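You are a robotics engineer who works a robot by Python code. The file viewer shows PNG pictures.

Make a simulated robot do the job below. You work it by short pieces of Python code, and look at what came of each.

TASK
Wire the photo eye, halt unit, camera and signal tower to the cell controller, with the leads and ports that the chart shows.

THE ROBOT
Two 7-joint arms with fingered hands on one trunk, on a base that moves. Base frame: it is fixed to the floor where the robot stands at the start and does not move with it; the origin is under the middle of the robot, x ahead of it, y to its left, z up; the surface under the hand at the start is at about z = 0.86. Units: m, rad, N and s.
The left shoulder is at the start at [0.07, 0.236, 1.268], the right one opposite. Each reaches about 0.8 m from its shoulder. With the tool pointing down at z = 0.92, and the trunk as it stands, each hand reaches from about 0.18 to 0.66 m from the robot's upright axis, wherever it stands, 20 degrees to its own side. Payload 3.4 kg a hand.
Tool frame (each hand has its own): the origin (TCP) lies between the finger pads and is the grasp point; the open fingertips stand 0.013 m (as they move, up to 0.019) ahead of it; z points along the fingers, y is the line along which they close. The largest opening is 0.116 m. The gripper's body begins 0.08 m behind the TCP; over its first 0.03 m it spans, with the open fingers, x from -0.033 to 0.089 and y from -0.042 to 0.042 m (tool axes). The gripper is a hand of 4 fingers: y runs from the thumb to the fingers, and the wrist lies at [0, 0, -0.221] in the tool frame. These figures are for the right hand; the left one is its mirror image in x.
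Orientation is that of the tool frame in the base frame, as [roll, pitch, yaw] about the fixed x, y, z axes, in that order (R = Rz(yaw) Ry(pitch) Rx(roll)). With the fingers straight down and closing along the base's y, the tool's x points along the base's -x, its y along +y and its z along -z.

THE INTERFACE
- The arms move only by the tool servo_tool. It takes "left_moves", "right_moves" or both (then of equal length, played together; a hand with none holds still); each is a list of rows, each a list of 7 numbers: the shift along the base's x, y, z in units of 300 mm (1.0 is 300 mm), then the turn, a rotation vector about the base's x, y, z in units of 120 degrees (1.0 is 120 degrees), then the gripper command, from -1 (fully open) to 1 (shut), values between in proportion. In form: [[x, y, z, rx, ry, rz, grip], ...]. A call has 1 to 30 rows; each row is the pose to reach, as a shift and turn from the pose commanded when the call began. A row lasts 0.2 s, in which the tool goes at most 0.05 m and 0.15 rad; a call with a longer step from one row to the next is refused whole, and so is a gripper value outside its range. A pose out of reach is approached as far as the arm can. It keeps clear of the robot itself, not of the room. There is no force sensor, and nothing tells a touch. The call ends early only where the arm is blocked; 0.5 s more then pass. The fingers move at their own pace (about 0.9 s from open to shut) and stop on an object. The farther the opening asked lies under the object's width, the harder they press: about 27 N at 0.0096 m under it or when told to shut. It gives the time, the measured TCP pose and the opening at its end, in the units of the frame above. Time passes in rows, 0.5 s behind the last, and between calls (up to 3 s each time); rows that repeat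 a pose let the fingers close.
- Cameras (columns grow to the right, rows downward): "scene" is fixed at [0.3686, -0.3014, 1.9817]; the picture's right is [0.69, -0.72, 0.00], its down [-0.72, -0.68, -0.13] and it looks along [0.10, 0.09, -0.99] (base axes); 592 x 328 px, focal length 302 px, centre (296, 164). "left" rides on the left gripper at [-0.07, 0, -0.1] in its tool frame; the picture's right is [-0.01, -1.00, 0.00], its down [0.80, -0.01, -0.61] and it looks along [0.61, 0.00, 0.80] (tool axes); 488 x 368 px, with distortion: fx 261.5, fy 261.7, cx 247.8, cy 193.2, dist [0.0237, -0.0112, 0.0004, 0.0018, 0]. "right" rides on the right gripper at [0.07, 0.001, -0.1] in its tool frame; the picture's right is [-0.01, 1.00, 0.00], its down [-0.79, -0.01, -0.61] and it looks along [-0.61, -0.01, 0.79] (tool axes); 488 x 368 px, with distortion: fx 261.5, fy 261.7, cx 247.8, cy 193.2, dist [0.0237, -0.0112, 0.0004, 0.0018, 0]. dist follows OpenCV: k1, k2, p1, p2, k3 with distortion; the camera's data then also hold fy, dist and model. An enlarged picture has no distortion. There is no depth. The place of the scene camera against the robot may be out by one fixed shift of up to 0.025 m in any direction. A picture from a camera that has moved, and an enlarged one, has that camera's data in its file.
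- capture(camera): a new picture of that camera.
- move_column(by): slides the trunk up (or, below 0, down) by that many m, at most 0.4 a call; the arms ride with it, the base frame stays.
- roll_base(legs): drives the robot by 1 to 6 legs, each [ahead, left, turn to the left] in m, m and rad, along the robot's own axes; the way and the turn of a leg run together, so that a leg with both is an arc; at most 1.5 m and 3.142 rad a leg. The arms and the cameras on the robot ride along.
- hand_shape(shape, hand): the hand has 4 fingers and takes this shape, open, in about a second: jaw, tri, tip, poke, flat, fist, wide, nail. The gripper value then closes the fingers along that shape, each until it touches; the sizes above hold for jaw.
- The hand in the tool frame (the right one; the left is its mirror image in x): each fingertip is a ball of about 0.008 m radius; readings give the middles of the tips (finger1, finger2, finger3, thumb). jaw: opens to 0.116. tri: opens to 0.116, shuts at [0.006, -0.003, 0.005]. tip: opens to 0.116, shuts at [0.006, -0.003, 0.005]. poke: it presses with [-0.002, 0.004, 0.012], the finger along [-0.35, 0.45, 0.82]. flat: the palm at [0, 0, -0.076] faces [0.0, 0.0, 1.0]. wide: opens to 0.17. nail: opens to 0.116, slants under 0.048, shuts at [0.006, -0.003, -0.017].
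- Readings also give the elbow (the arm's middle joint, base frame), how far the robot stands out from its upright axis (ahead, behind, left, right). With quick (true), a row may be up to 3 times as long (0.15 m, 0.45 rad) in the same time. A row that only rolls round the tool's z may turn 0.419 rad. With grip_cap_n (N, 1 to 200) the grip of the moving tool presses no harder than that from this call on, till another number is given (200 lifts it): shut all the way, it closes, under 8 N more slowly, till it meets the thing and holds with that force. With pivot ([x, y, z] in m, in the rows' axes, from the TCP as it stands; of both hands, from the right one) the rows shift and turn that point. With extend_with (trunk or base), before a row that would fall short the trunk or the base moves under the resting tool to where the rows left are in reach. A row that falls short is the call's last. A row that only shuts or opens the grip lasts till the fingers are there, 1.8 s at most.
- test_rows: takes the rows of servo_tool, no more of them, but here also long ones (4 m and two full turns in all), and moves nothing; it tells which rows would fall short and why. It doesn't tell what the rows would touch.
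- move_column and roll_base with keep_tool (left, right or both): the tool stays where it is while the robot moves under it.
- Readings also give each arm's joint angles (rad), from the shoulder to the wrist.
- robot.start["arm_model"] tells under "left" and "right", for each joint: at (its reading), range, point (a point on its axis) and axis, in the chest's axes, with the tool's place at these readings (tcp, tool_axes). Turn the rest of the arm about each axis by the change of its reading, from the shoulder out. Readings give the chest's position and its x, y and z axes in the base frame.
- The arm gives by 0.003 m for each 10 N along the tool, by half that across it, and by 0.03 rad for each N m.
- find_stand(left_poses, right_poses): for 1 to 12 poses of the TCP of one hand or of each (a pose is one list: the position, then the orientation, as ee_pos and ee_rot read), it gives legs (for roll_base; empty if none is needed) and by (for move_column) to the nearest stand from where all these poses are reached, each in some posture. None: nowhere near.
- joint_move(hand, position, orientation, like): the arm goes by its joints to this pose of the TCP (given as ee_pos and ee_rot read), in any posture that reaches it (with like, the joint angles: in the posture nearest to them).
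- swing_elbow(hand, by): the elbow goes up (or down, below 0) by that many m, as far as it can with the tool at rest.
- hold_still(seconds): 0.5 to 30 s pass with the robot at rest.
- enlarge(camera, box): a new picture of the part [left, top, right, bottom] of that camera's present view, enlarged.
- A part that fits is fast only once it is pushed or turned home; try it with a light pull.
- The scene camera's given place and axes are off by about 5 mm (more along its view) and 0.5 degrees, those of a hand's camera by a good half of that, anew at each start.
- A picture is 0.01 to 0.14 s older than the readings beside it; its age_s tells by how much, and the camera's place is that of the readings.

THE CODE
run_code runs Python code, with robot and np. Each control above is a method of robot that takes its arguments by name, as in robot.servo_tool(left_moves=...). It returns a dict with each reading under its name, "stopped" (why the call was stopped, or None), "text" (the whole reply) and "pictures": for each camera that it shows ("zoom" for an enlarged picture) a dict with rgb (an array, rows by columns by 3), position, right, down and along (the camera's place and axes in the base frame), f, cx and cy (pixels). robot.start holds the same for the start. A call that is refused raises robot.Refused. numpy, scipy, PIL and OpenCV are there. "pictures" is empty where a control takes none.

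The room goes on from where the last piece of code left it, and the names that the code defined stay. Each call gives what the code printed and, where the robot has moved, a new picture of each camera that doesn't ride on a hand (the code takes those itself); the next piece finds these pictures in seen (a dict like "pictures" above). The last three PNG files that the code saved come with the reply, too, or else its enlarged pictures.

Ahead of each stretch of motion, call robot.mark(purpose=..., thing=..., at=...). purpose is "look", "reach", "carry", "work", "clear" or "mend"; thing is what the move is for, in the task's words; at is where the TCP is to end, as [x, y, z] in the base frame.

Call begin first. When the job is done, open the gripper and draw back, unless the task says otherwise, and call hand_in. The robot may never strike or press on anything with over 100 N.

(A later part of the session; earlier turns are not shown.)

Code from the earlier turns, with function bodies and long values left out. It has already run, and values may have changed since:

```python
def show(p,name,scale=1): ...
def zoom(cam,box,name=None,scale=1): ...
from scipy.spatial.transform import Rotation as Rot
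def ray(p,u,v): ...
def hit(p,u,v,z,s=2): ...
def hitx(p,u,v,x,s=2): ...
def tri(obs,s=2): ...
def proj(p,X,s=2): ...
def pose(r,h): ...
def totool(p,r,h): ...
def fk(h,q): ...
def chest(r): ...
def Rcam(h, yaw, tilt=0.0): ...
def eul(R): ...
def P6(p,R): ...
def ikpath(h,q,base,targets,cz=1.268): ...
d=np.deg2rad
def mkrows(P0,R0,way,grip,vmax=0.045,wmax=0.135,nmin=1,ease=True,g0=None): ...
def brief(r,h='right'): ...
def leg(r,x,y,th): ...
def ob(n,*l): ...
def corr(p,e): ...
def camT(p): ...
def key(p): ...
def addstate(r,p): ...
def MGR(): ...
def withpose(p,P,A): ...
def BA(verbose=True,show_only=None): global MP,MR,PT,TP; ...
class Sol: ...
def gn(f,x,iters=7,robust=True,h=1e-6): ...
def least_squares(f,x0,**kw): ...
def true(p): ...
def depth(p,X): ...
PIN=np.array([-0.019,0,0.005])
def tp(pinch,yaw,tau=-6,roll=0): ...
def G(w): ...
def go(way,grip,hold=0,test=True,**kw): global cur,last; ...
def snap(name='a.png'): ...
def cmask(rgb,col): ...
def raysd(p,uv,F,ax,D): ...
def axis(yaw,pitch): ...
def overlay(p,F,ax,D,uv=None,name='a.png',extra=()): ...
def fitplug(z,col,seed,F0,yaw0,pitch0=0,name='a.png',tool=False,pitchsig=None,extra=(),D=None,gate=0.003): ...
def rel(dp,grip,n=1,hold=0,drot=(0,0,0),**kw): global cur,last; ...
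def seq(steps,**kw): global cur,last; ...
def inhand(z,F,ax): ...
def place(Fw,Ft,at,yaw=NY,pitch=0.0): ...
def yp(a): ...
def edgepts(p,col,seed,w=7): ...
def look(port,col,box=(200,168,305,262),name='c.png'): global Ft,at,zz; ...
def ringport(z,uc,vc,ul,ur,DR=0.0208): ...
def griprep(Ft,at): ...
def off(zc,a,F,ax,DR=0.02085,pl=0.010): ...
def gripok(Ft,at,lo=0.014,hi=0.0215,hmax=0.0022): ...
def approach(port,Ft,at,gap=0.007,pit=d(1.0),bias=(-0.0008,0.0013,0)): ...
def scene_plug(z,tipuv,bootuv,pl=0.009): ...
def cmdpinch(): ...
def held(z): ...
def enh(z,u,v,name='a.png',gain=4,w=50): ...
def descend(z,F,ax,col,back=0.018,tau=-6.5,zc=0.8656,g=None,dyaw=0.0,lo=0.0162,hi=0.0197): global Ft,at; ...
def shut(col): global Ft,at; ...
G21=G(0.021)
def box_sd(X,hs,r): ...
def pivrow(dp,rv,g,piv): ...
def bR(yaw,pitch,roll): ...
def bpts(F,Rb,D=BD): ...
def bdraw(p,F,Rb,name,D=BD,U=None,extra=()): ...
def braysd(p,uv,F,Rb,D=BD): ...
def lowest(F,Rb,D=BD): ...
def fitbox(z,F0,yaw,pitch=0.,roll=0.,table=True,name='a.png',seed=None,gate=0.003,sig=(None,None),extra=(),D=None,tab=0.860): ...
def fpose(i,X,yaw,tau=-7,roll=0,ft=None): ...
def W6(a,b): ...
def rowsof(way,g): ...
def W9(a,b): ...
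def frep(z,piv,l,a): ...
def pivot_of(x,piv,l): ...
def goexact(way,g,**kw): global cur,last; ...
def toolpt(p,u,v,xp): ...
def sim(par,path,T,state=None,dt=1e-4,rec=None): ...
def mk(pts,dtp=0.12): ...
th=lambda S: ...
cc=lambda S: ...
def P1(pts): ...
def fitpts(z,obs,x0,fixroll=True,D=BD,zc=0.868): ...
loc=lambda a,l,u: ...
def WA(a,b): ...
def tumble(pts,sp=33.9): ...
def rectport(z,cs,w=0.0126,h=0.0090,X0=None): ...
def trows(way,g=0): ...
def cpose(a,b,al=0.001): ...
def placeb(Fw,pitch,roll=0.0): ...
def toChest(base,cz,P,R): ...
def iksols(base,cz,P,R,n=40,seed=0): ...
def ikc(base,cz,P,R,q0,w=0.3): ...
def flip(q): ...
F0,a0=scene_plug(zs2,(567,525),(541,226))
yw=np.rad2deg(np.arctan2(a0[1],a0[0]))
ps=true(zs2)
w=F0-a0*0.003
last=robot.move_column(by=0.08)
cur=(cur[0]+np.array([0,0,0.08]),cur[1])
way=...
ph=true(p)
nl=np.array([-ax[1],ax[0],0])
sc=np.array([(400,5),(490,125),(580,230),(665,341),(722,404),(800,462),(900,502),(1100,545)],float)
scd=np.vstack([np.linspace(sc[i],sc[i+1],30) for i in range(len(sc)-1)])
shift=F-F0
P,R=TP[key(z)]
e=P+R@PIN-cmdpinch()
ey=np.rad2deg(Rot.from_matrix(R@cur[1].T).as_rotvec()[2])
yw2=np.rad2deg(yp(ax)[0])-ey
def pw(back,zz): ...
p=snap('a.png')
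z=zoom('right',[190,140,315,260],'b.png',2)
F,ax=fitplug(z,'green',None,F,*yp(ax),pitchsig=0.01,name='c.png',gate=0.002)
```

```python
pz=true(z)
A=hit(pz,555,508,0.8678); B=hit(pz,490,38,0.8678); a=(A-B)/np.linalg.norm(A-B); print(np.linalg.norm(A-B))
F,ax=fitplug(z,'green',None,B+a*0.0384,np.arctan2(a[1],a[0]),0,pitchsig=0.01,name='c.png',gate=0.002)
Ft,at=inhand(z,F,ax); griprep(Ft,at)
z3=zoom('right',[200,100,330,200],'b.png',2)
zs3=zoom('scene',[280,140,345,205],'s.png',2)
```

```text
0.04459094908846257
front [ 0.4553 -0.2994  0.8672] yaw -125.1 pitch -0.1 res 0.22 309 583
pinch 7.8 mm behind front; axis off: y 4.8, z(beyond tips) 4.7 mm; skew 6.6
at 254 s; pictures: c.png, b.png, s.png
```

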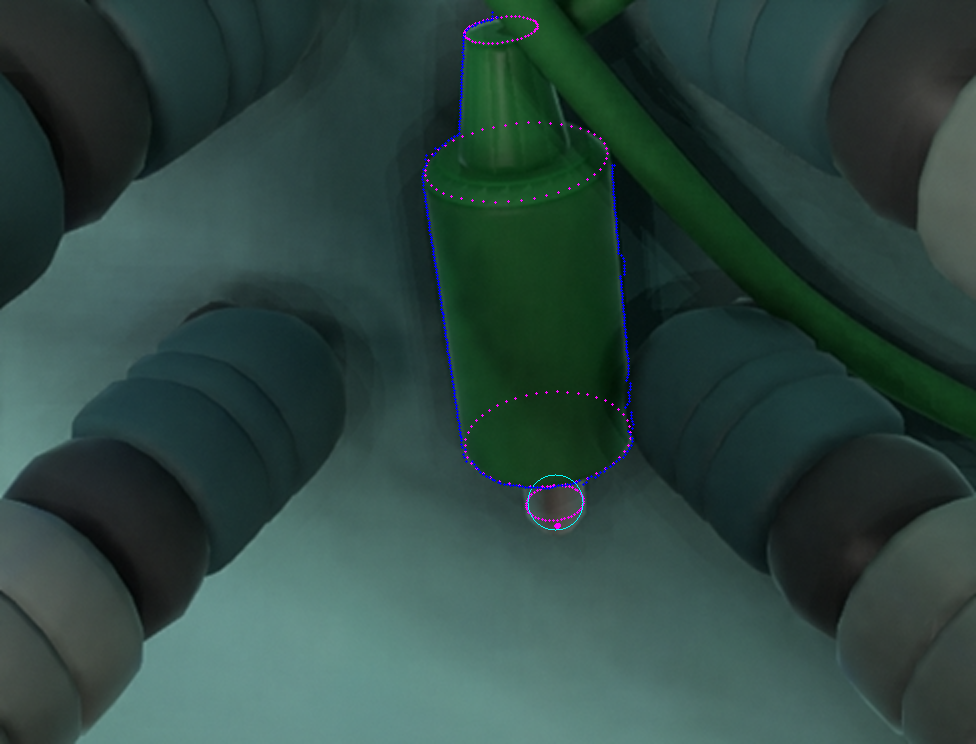

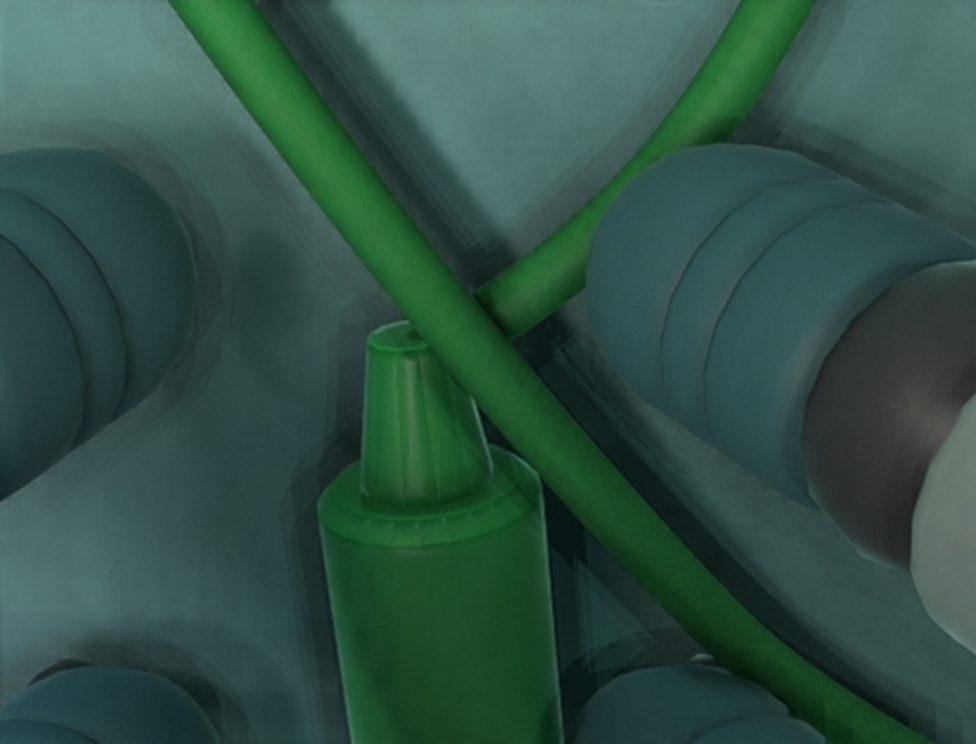

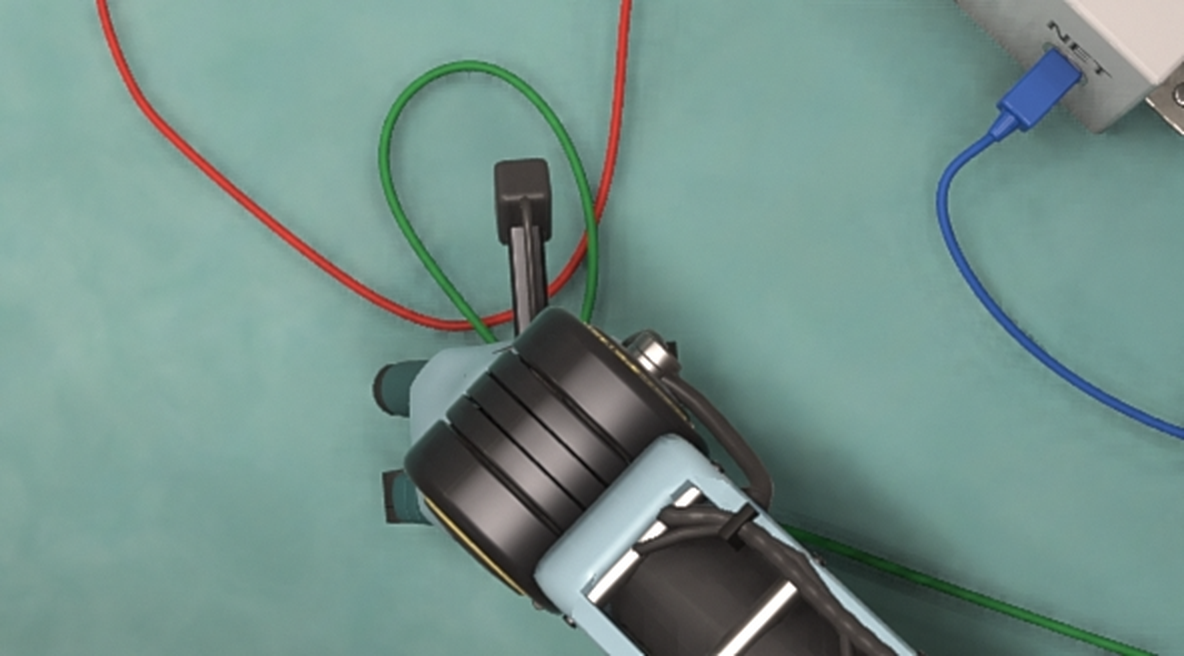

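```python
P,R=TP[key(z)]; e=P+R@PIN-cmdpinch(); e[2]=0; print(e)
ey=np.rad2deg(Rot.from_matrix(R@cur[1].T).as_rotvec()[2]); yw1=yw2; yw2=np.rad2deg(yp(ax)[0])-ey
c0=cmdpinch()
goexact([tp(c0+np.array([0,0,0.0035]),yw1,-7.3),pw(0.009,0.8748),pw(0.014,0.8748),pw(0.0185,0.8748)],G21)
p=snap('a.png')
z=zoom('right',[190,140,315,260],'b.png',2)
```

```text
[-0.0008  0.0003  0.    ]
t 255.4 stopped None pos [0.4764, -0.2702, 0.8833] rot [-3.141, -0.124, 0.955] w 0.022 q [0.817, 1.227, -1.684, 2.161, 0.754, -0.976, 2.152] elbow [0.4184, -0.5503, 1.2638]
est [ 0.4755 -0.27    0.883 ] rot err [-0.003   0.0018  0.0006] pinch [ 0.465  -0.2849  0.8757]
at 255 s; pictures: scene, a.png, b.png
```

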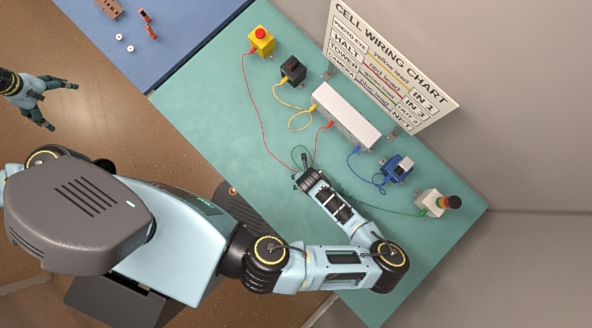

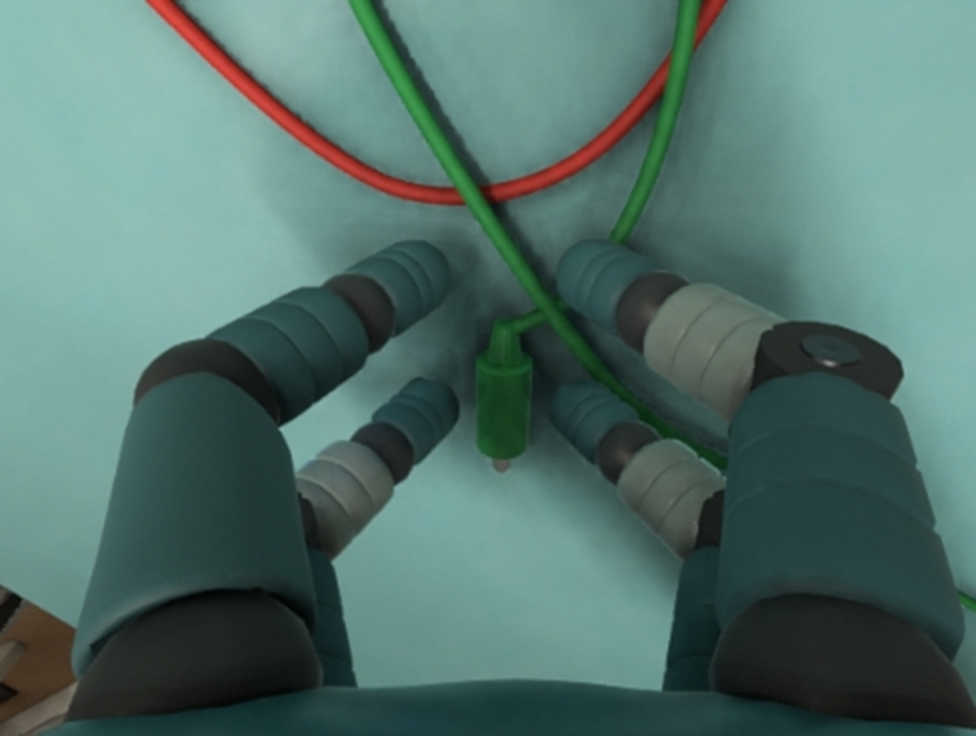

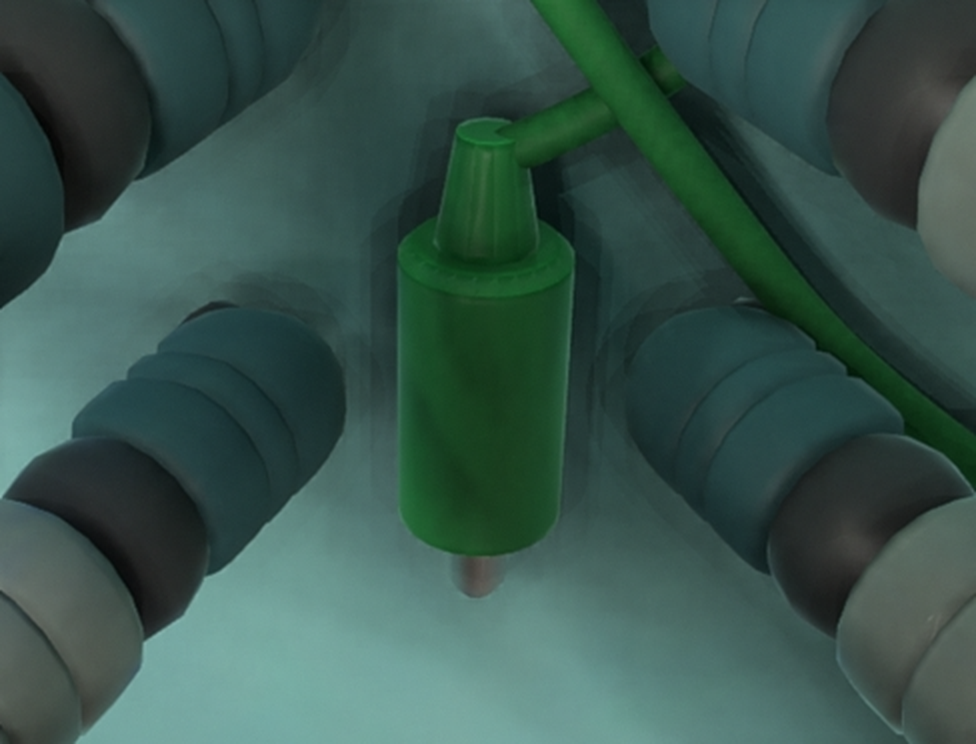

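```python
F,ax=fitplug(z,'green',None,F,*yp(ax),pitchsig=0.01,name='c.png',gate=0.002)
Ft,at=inhand(z,F,ax); griprep(Ft,at)
P,R=TP[key(z)]; e=P+R@PIN-cmdpinch(); e[2]=0; ey=np.rad2deg(Rot.from_matrix(R@cur[1].T).as_rotvec()[2]); yw2=np.rad2deg(yp(ax)[0])-ey
goexact([pw(0.0185,0.869),pw(0.0185,0.8656)],G21)
p=snap('a.png')
z=zoom('right',[190,140,315,260],'b.png',2)
F,ax=fitplug(z,'green',None,F,*yp(ax),pitchsig=0.01,name='c.png',gate=0.002)
Ft,at=inhand(z,F,ax); griprep(Ft,at); print(Ft,at)
```

```text
front [ 0.4547 -0.2987  0.8677] yaw -126.7 pitch -0.1 res 0.23 336 709
pinch 18.2 mm behind front; axis off: y 0.0, z(beyond tips) 8.1 mm; skew -1.4
t 256.1 stopped None pos [0.4766, -0.2692, 0.876] rot [3.141, -0.121, 0.929] w 0.0226 q [0.805, 1.208, -1.681, 2.136, 0.749, -0.969, 2.176] elbow [0.4184, -0.5458, 1.2595]
est [ 0.4764 -0.2695  0.8758] rot err [-0.0051  0.0039 -0.001 ] pinch [ 0.4654 -0.2842  0.8685]
front [ 0.4563 -0.3001  0.8667] yaw -125.3 pitch -0.2 res 0.30 343 725
pinch 18.5 mm behind front; axis off: y 1.8, z(beyond tips) 1.8 mm; skew 1.5
[-0.0373  0.0022  0.0047] [-0.9927  0.0255 -0.1177]
at 256 s; pictures: scene, a.png, b.png, c.png
```

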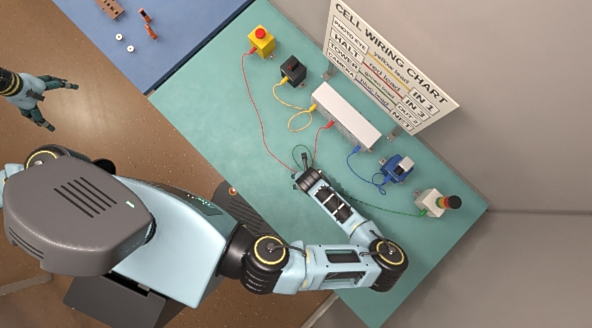

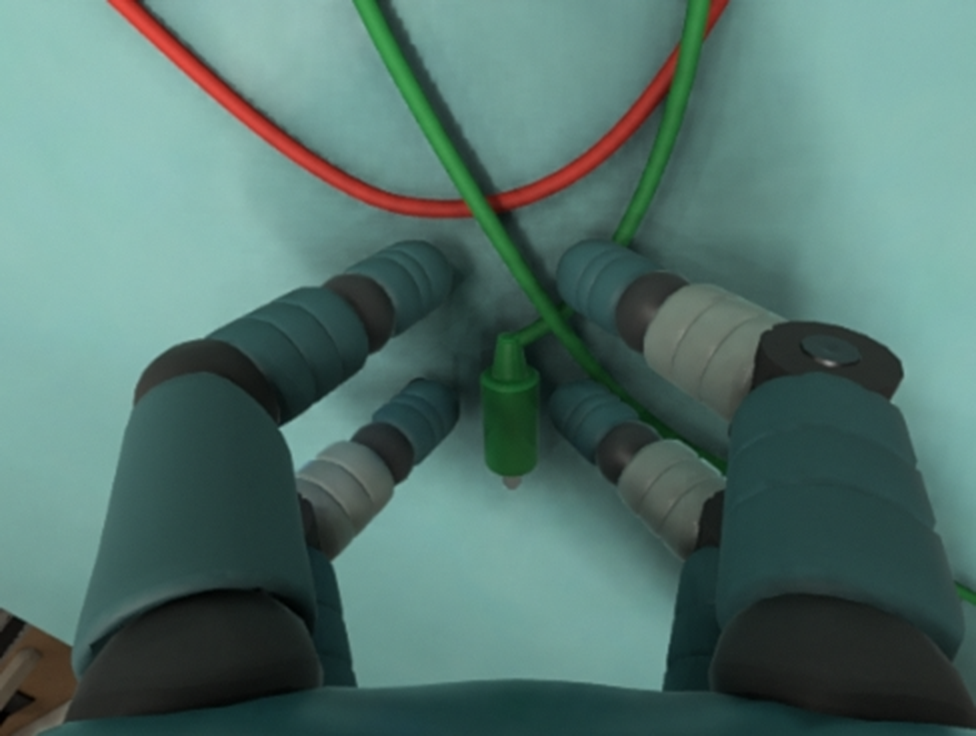

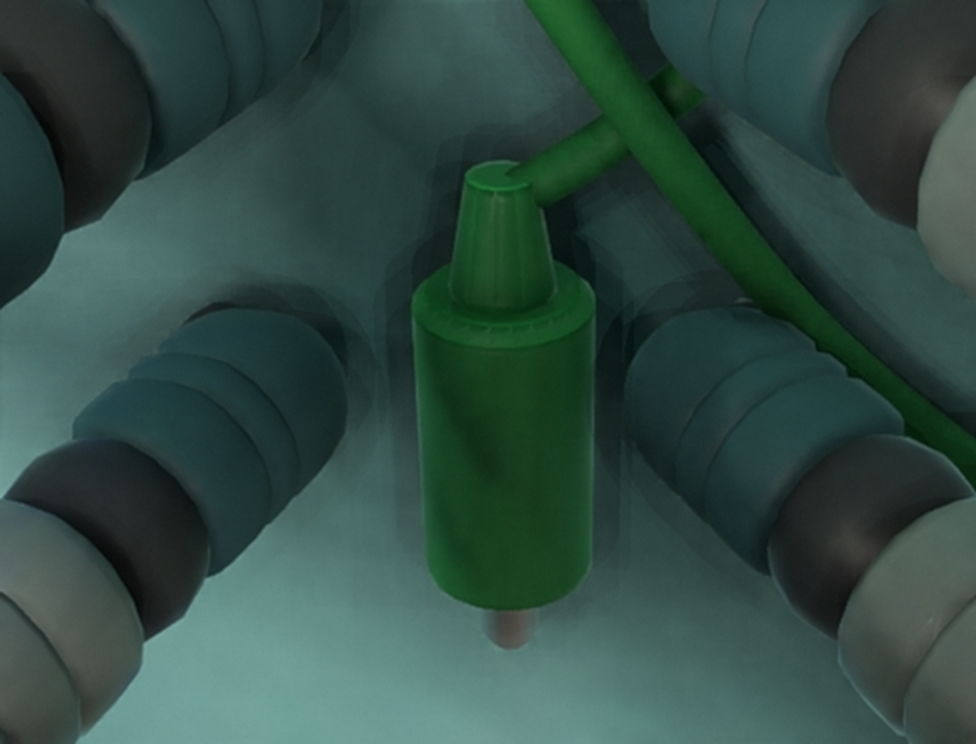

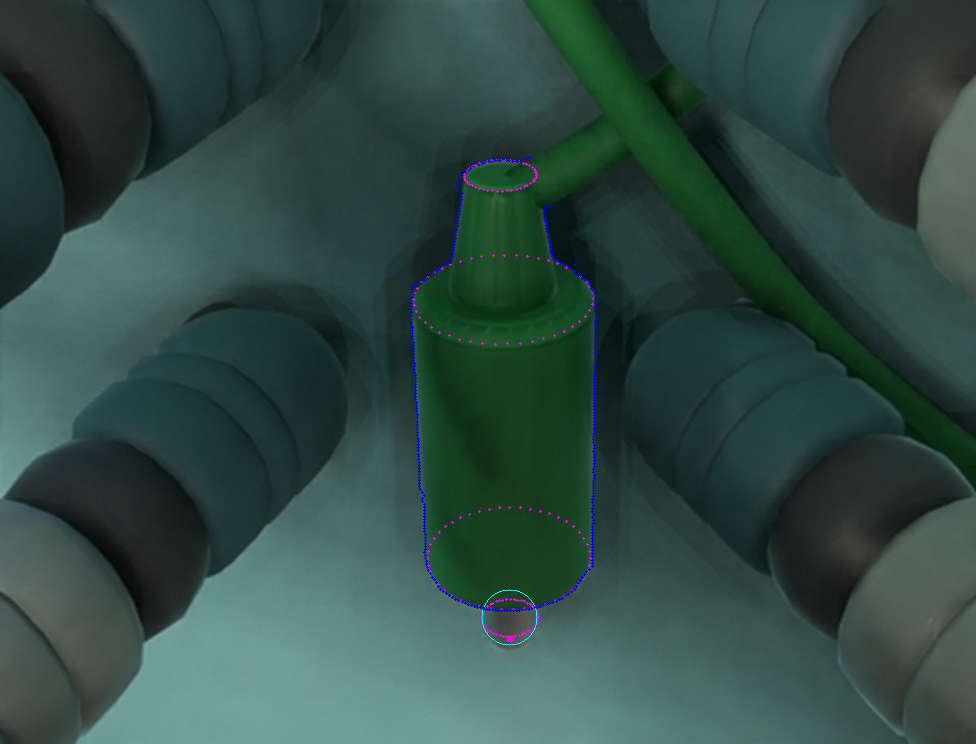

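```python
G5=G(0.0048); print(G5)
rel([0,0,0],G5,hold=1)
p=snap('a.png')
z2=zoom('right',[195,155,310,267],'b.png',2); P,R=TP[key(z2)]
F,ax=fitplug(z2,'green',None,P+R@Ft,*yp(R@at),name=None,gate=0.003); Ft,at=inhand(z2,F,ax); griprep(Ft,at); print(Ft,at,last['right_fingertips'])
z3=zoom('right',[215,200,297,262],'c.png',2)
```

```text
0.9
t 257.8 stopped None pos [0.4768, -0.2684, 0.8762] rot [-3.14, -0.125, 0.93] w 0.0087 q [0.801, 1.21, -1.682, 2.14, 0.738, -0.963, 2.183] elbow [0.4185, -0.5485, 1.2567]
est [ 0.4762 -0.2685  0.8756] rot err [-0.0004  0.0014 -0.0016] pinch [ 0.4653 -0.2831  0.8683]
front [ 0.4542 -0.2977  0.8668] yaw -126.5 pitch -0.5 res 0.27 305 712
pinch 18.5 mm behind front; axis off: y -0.2, z(beyond tips) 1.3 mm; skew 0.3
[-0.0373 -0.0001  0.0042] [-0.993   0.0056 -0.1177] [[0.0194, 0.0079, 0.0033], [-0.0185, 0.0121, 0.0033], [-0.0194, -0.0128, 0.0034], [0.0193, -0.0091, 0.0024]]
at 258 s; pictures: scene, a.png, b.png, c.png
```

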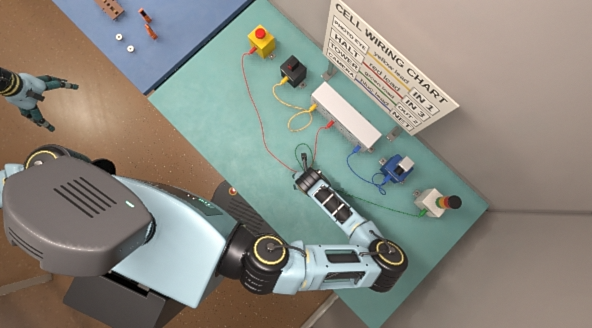

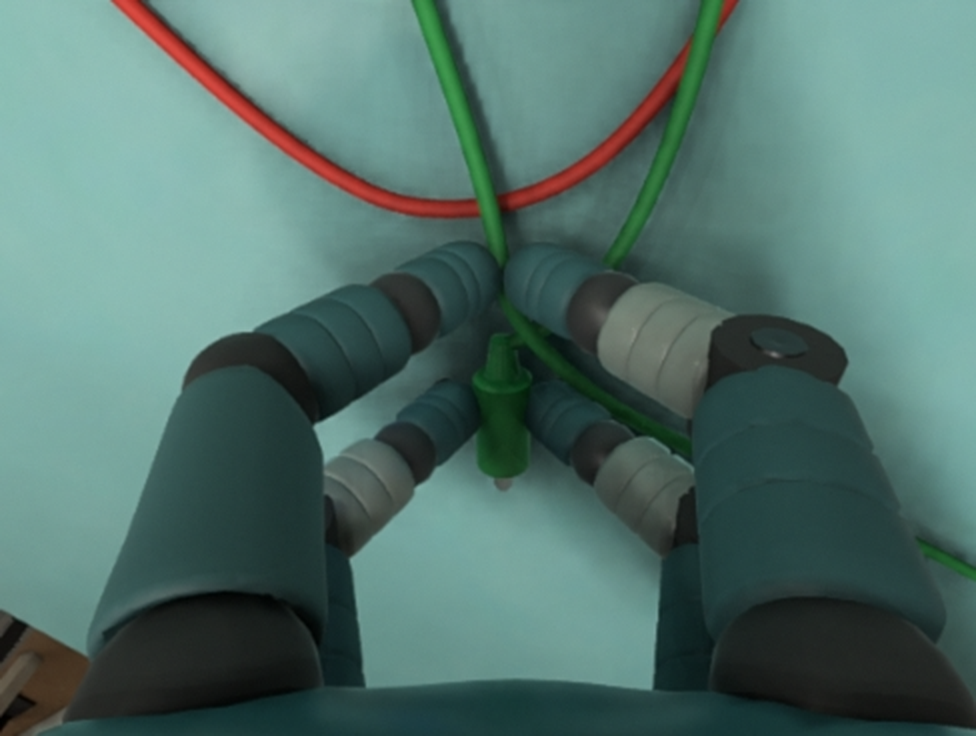

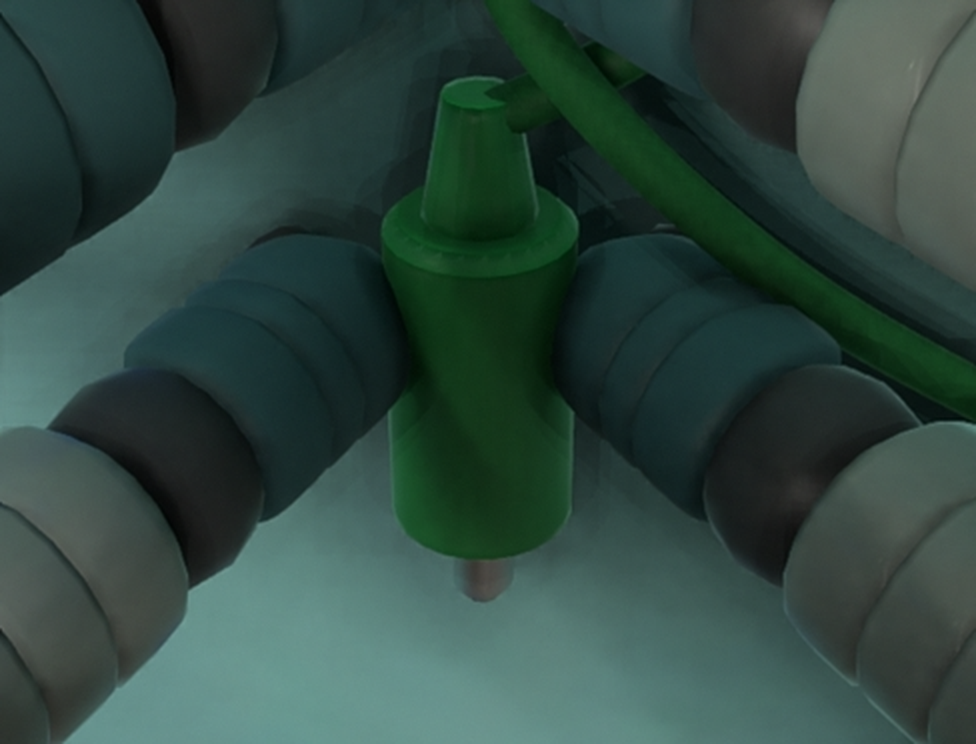

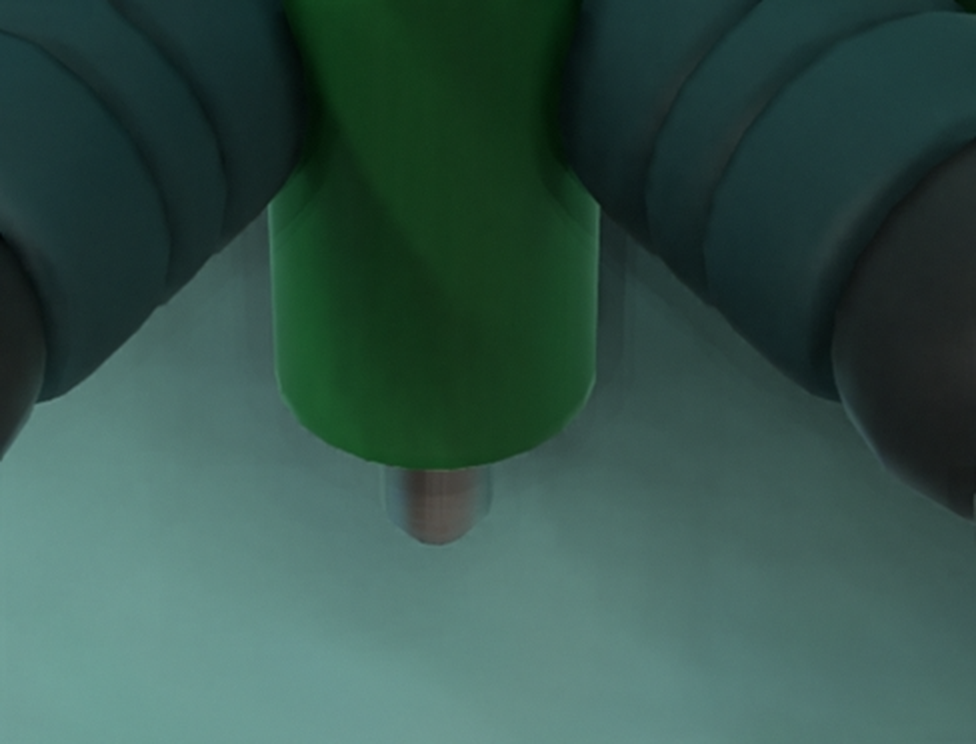

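```python
Ft0,at0=Ft.copy(),at.copy()
robot.mark(purpose='carry',thing='green lead plug to OUT 2',at=[0.64,-0.284,0.912])
seq([(np.array([0,0,0.008]),G5),(np.array([0.001,-0.001,0.022]),G5),(np.array([0.004,-0.003,0.038]),G5)])
p=snap('a.png')
z2=zoom('right',[195,100,310,200],'b.png',2)
zs3=zoom('scene',[280,130,440,230],'s.png',2)
print(last['right_fingertips'])
```

```text
t 259.0 stopped None pos [0.4807, -0.272, 0.9116] rot [3.139, -0.13, 0.927] w 0.0077 q [0.845, 1.288, -1.639, 2.241, 0.808, -1.023, 2.149] elbow [0.413, -0.5629, 1.2761]
est [ 0.4806 -0.2724  0.911 ] rot err [ 0.0006 -0.0027 -0.0024] pinch [ 0.4697 -0.2869  0.9036]
[[0.0194, 0.0079, 0.0033], [-0.0189, 0.0127, 0.004], [-0.0191, -0.0126, 0.0054], [0.0186, -0.0089, 0.0042]]
at 259 s; pictures: scene, a.png, b.png, s.png
```

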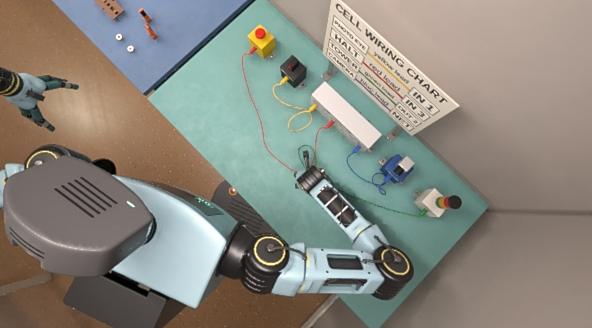

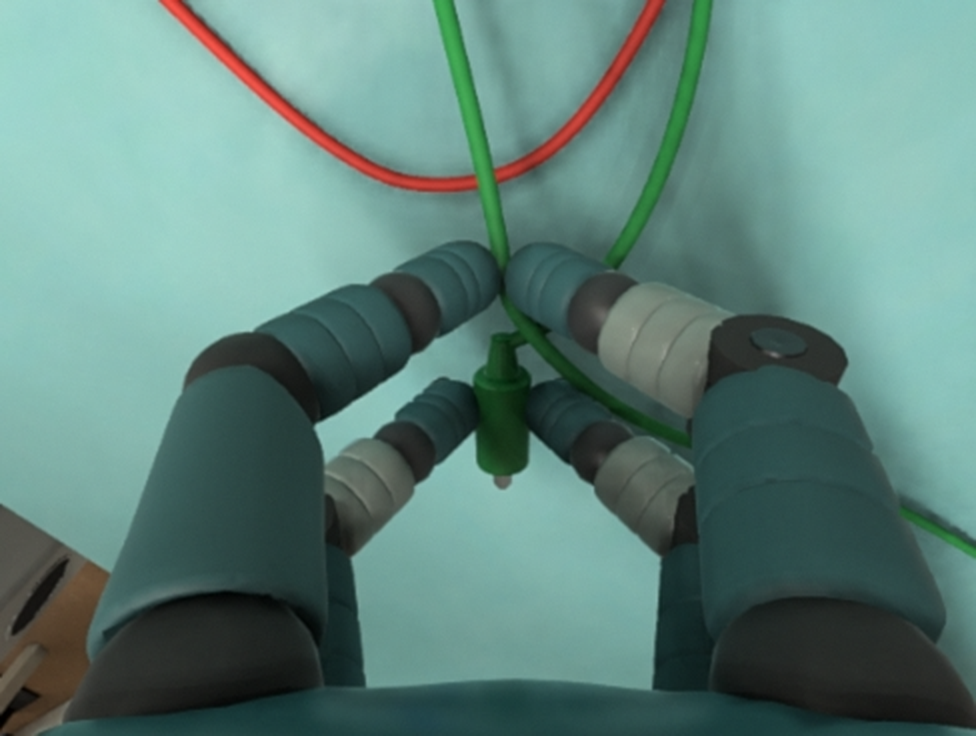

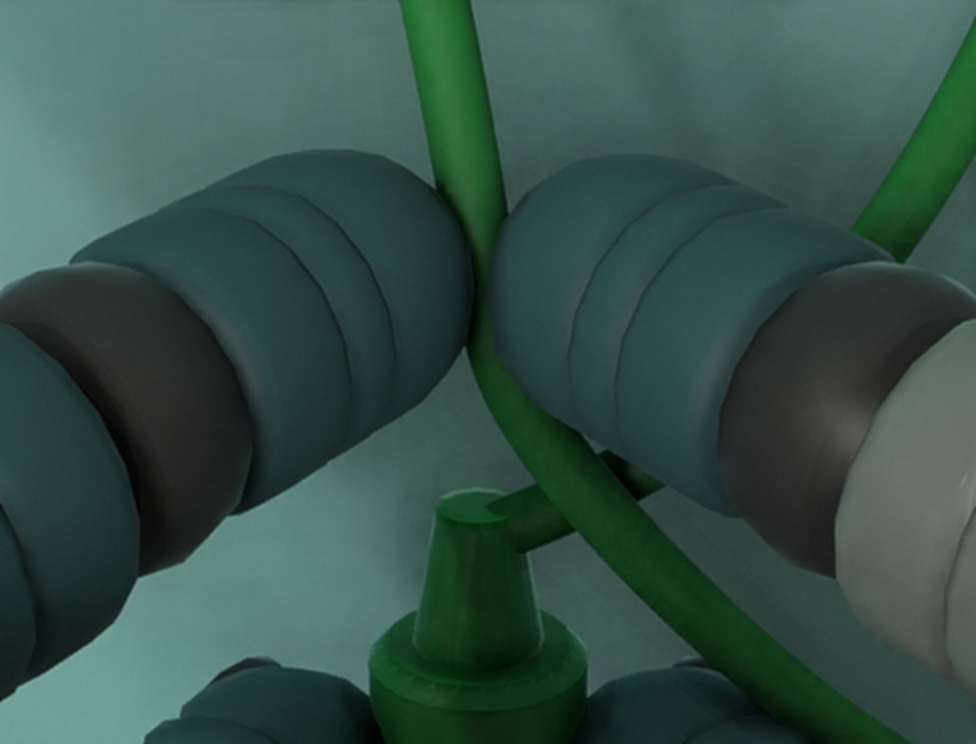

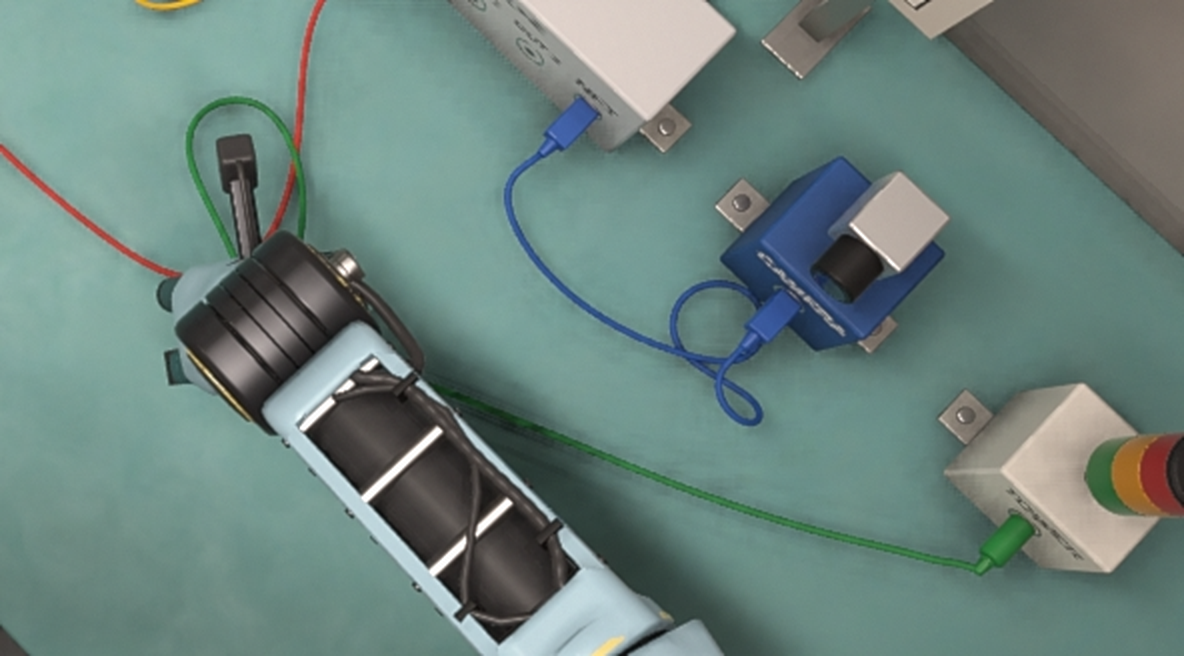

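```python
G10=1-2*0.010/0.116
rel([0,0,0],G10,hold=1)
p=snap('a.png')
z2=zoom('right',[195,100,310,267],'b.png',2)
print(last['right_fingertips'])
```

```text
t 259.9 stopped None pos [0.4805, -0.272, 0.9116] rot [3.139, -0.13, 0.927] w 0.0104 q [0.845, 1.288, -1.639, 2.241, 0.808, -1.025, 2.149] elbow [0.413, -0.5629, 1.2761]
est [ 0.4805 -0.2723  0.911 ] rot err [ 0.0004 -0.0025 -0.0023] pinch [ 0.4696 -0.2869  0.9036]
[[0.0194, 0.013, 0.0046], [-0.0192, 0.0132, 0.005], [-0.0189, -0.0142, 0.0054], [0.019, -0.0127, 0.0049]]
at 260 s; pictures: scene, a.png, b.png
```

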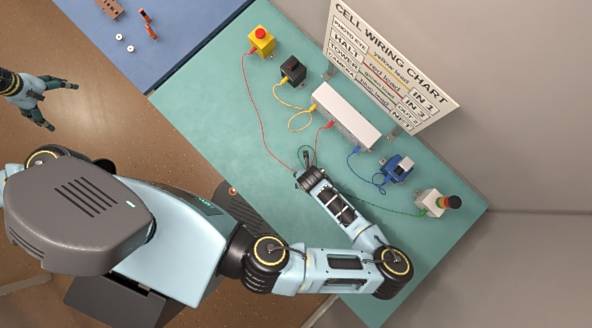

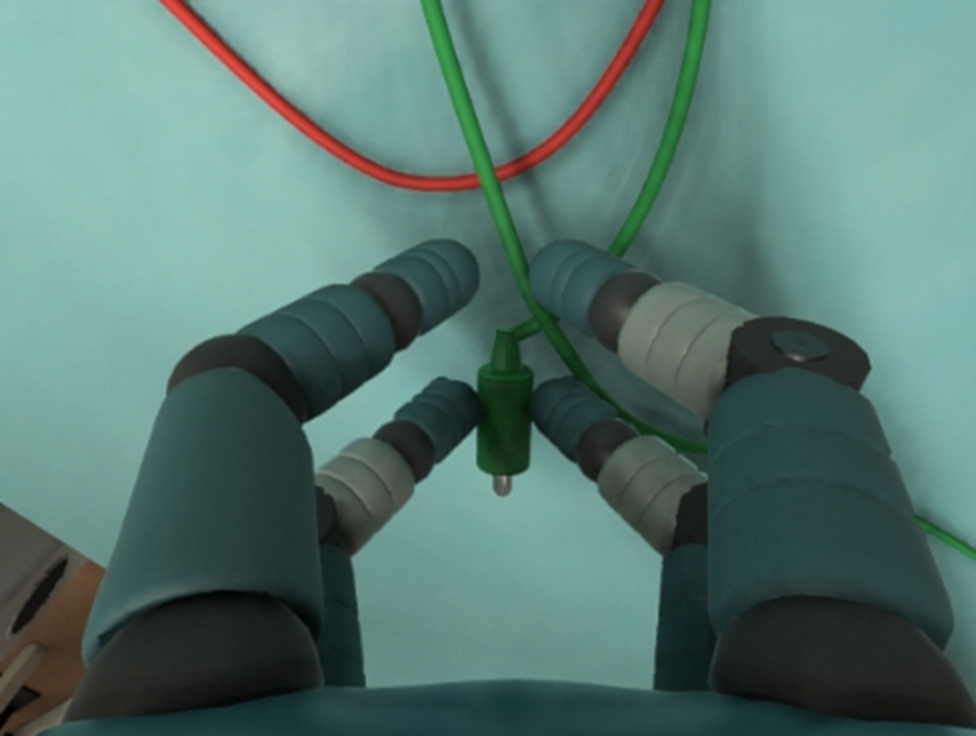

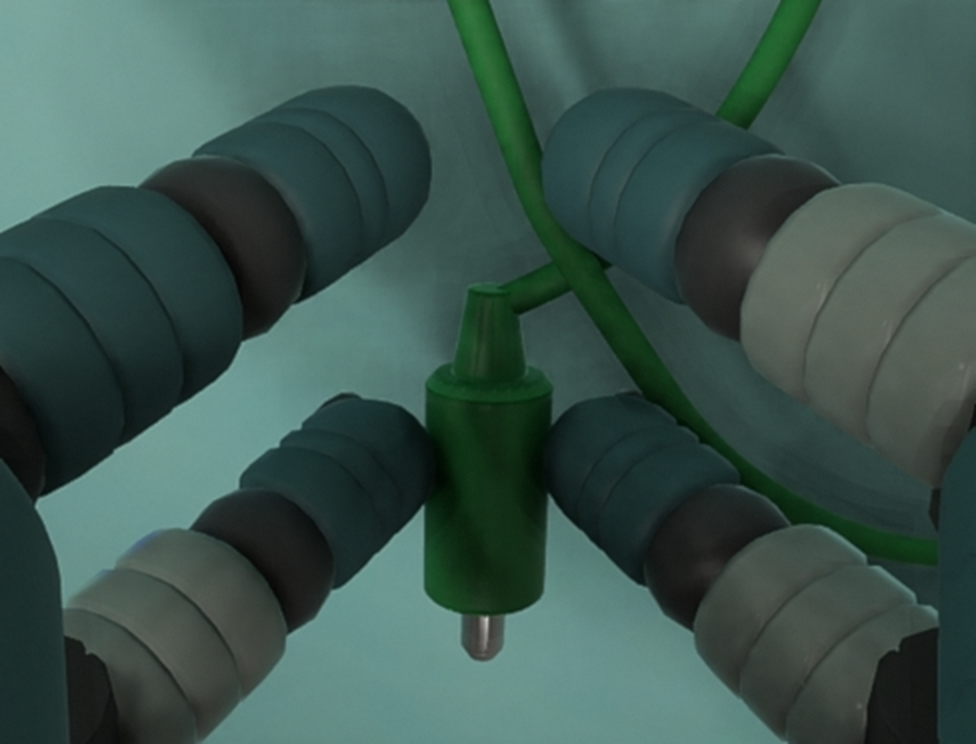

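```python
z2=zoom('right',[195,155,310,267],'b.png',2); P,R=TP[key(z2)]
F,ax=fitplug(z2,'green',None,P+R@Ft0+np.array([0,0,0.004]),yp(R@at0)[0],d(14),name='c.png',gate=0.003); Ft,at=inhand(z2,F,ax); griprep(Ft,at); print(Ft,at)
```

```text
front [ 0.4582 -0.3018  0.9029] yaw -128.4 pitch 13.7 res 0.47 351 726
pinch 20.0 mm behind front; axis off: y 0.3, z(beyond tips) 5.4 mm; skew -1.5
[-0.0376 -0.0002  0.0032] [-0.9323 -0.0264 -0.3606]
at 260 s; pictures: b.png, c.png
```

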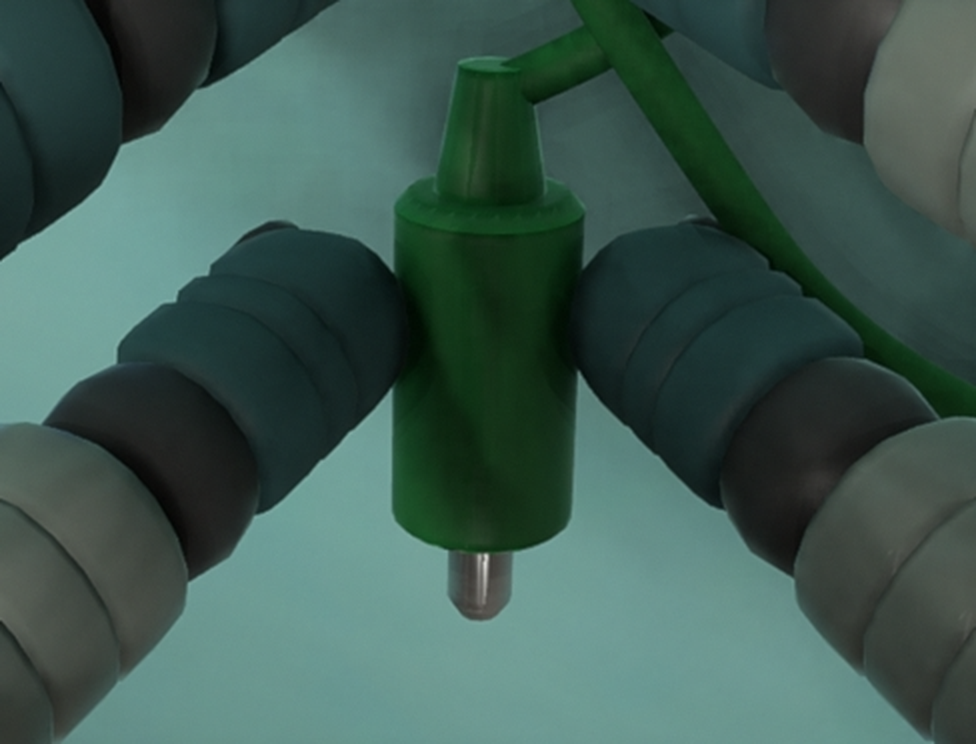

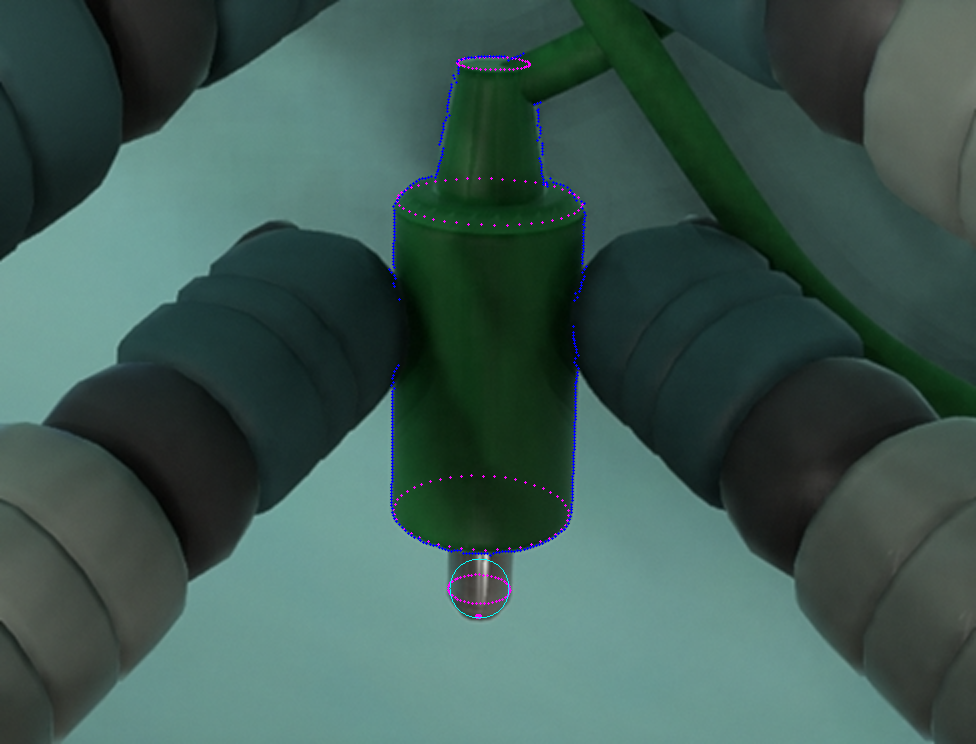

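```python
robot.mark(purpose='mend',thing='green lead plug, clear of its own cord',at=[0.445,-0.245,0.876])
c0=cmdpinch(); print(c0)
goexact([tp(c0+np.array(dp),yw2,-7.3) for dp in [(-0.008,0.006,-0.001),(-0.022,0.016,-0.006),(-0.034,0.025,-0.015),(-0.038,0.028,-0.023)]],G10)
p=snap('a.png')
z2=zoom('right',[195,100,310,267],'b.png',2)
```

```text
[ 0.4705 -0.2866  0.9036]
t 261.6 stopped None pos [0.4454, -0.2426, 0.8892] rot [3.14, -0.127, 0.928] w 0.011 q [0.808, 1.155, -1.714, 2.239, 0.653, -1.066, 2.327] elbow [0.4263, -0.5355, 1.2513]
est [ 0.4444 -0.243   0.8886] rot err [-0.0003 -0.0014 -0.0016] pinch [ 0.4335 -0.2576  0.8813]
at 262 s; pictures: scene, a.png, b.png
```

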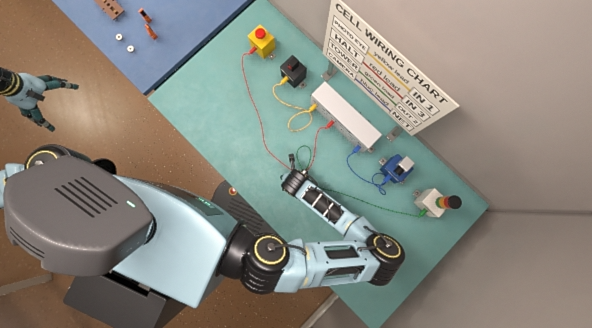

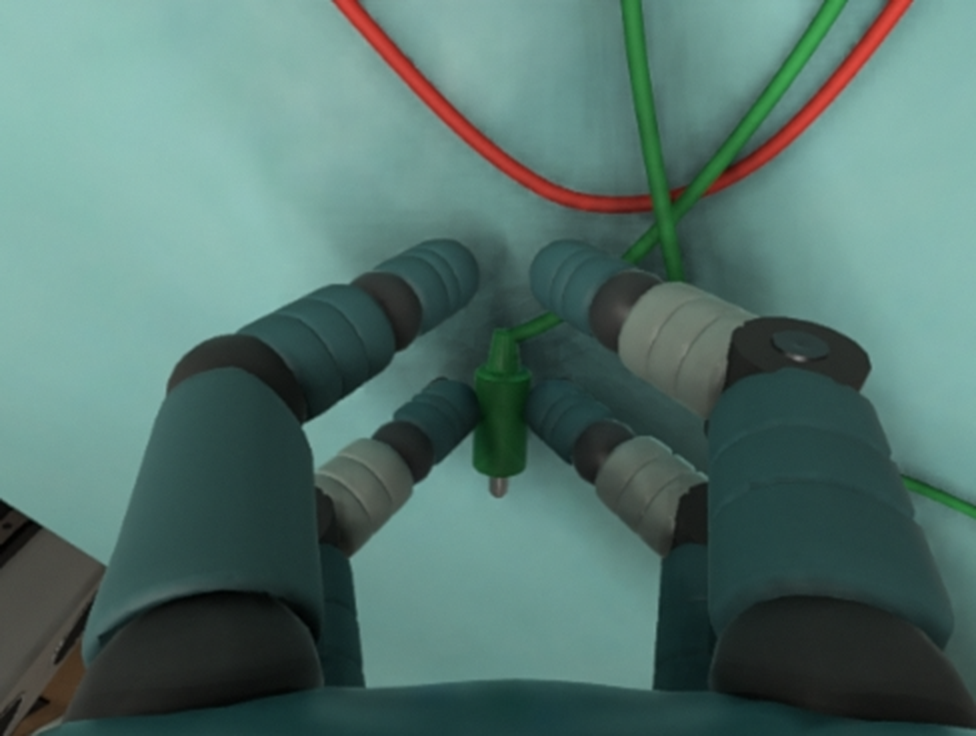

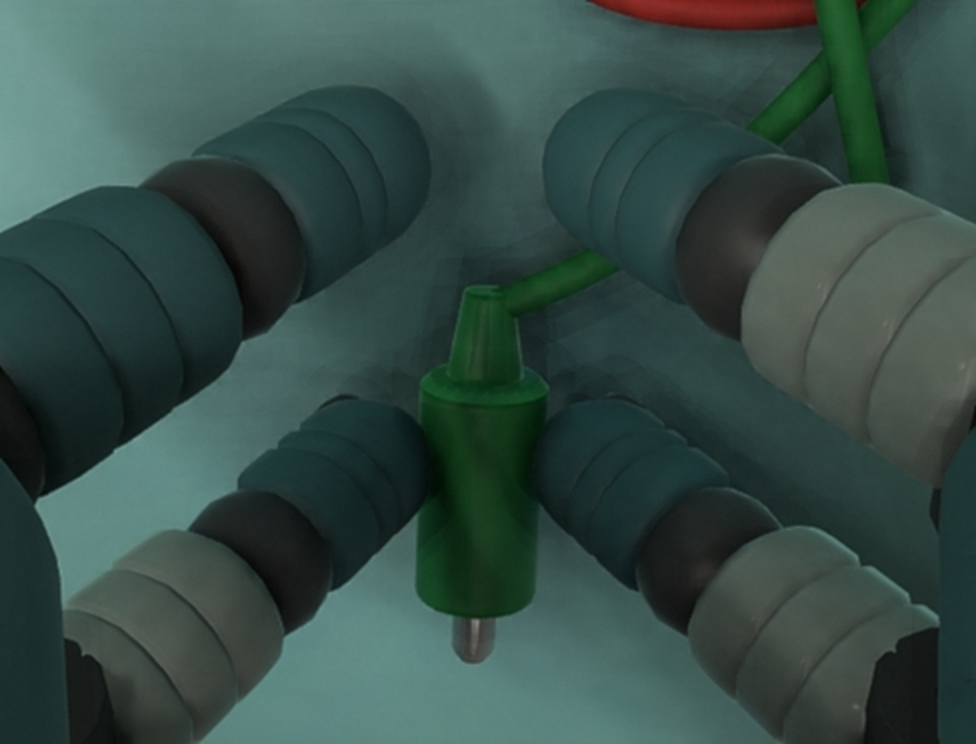

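```python
c0=cmdpinch()
goexact([tp([c0[0],c0[1],zz],yw2,-7.3) for zz in (0.874,0.869,0.8656)],G10)
p=snap('a.png')
z2=zoom('right',[195,155,310,267],'b.png',2); P,R=TP[key(z2)]
F,ax=fitplug(z2,'green',None,P+R@Ft0,yp(R@at0)[0],d(2),name='c.png',gate=0.003); Ft,at=inhand(z2,F,ax); griprep(Ft,at); print(Ft,at)
```

```text
t 263.0 stopped None pos [0.4439, -0.2446, 0.8767] rot [3.141, -0.125, 0.927] w 0.0108 q [0.787, 1.129, -1.717, 2.197, 0.637, -1.047, 2.328] elbow [0.432, -0.5316, 1.2422]
est [ 0.4433 -0.2437  0.8768] rot err [-0.0025  0.0004 -0.0023] pinch [ 0.4324 -0.2583  0.8694]
front [ 0.4211 -0.2733  0.8671] yaw -129.5 pitch 0.1 res 0.50 305 482
pinch 19.1 mm behind front; axis off: y 0.9, z(beyond tips) 2.4 mm; skew -2.6
[-0.0379 -0.      0.005 ] [-0.991  -0.0458 -0.1261]
at 263 s; pictures: scene, a.png, b.png, c.png
```

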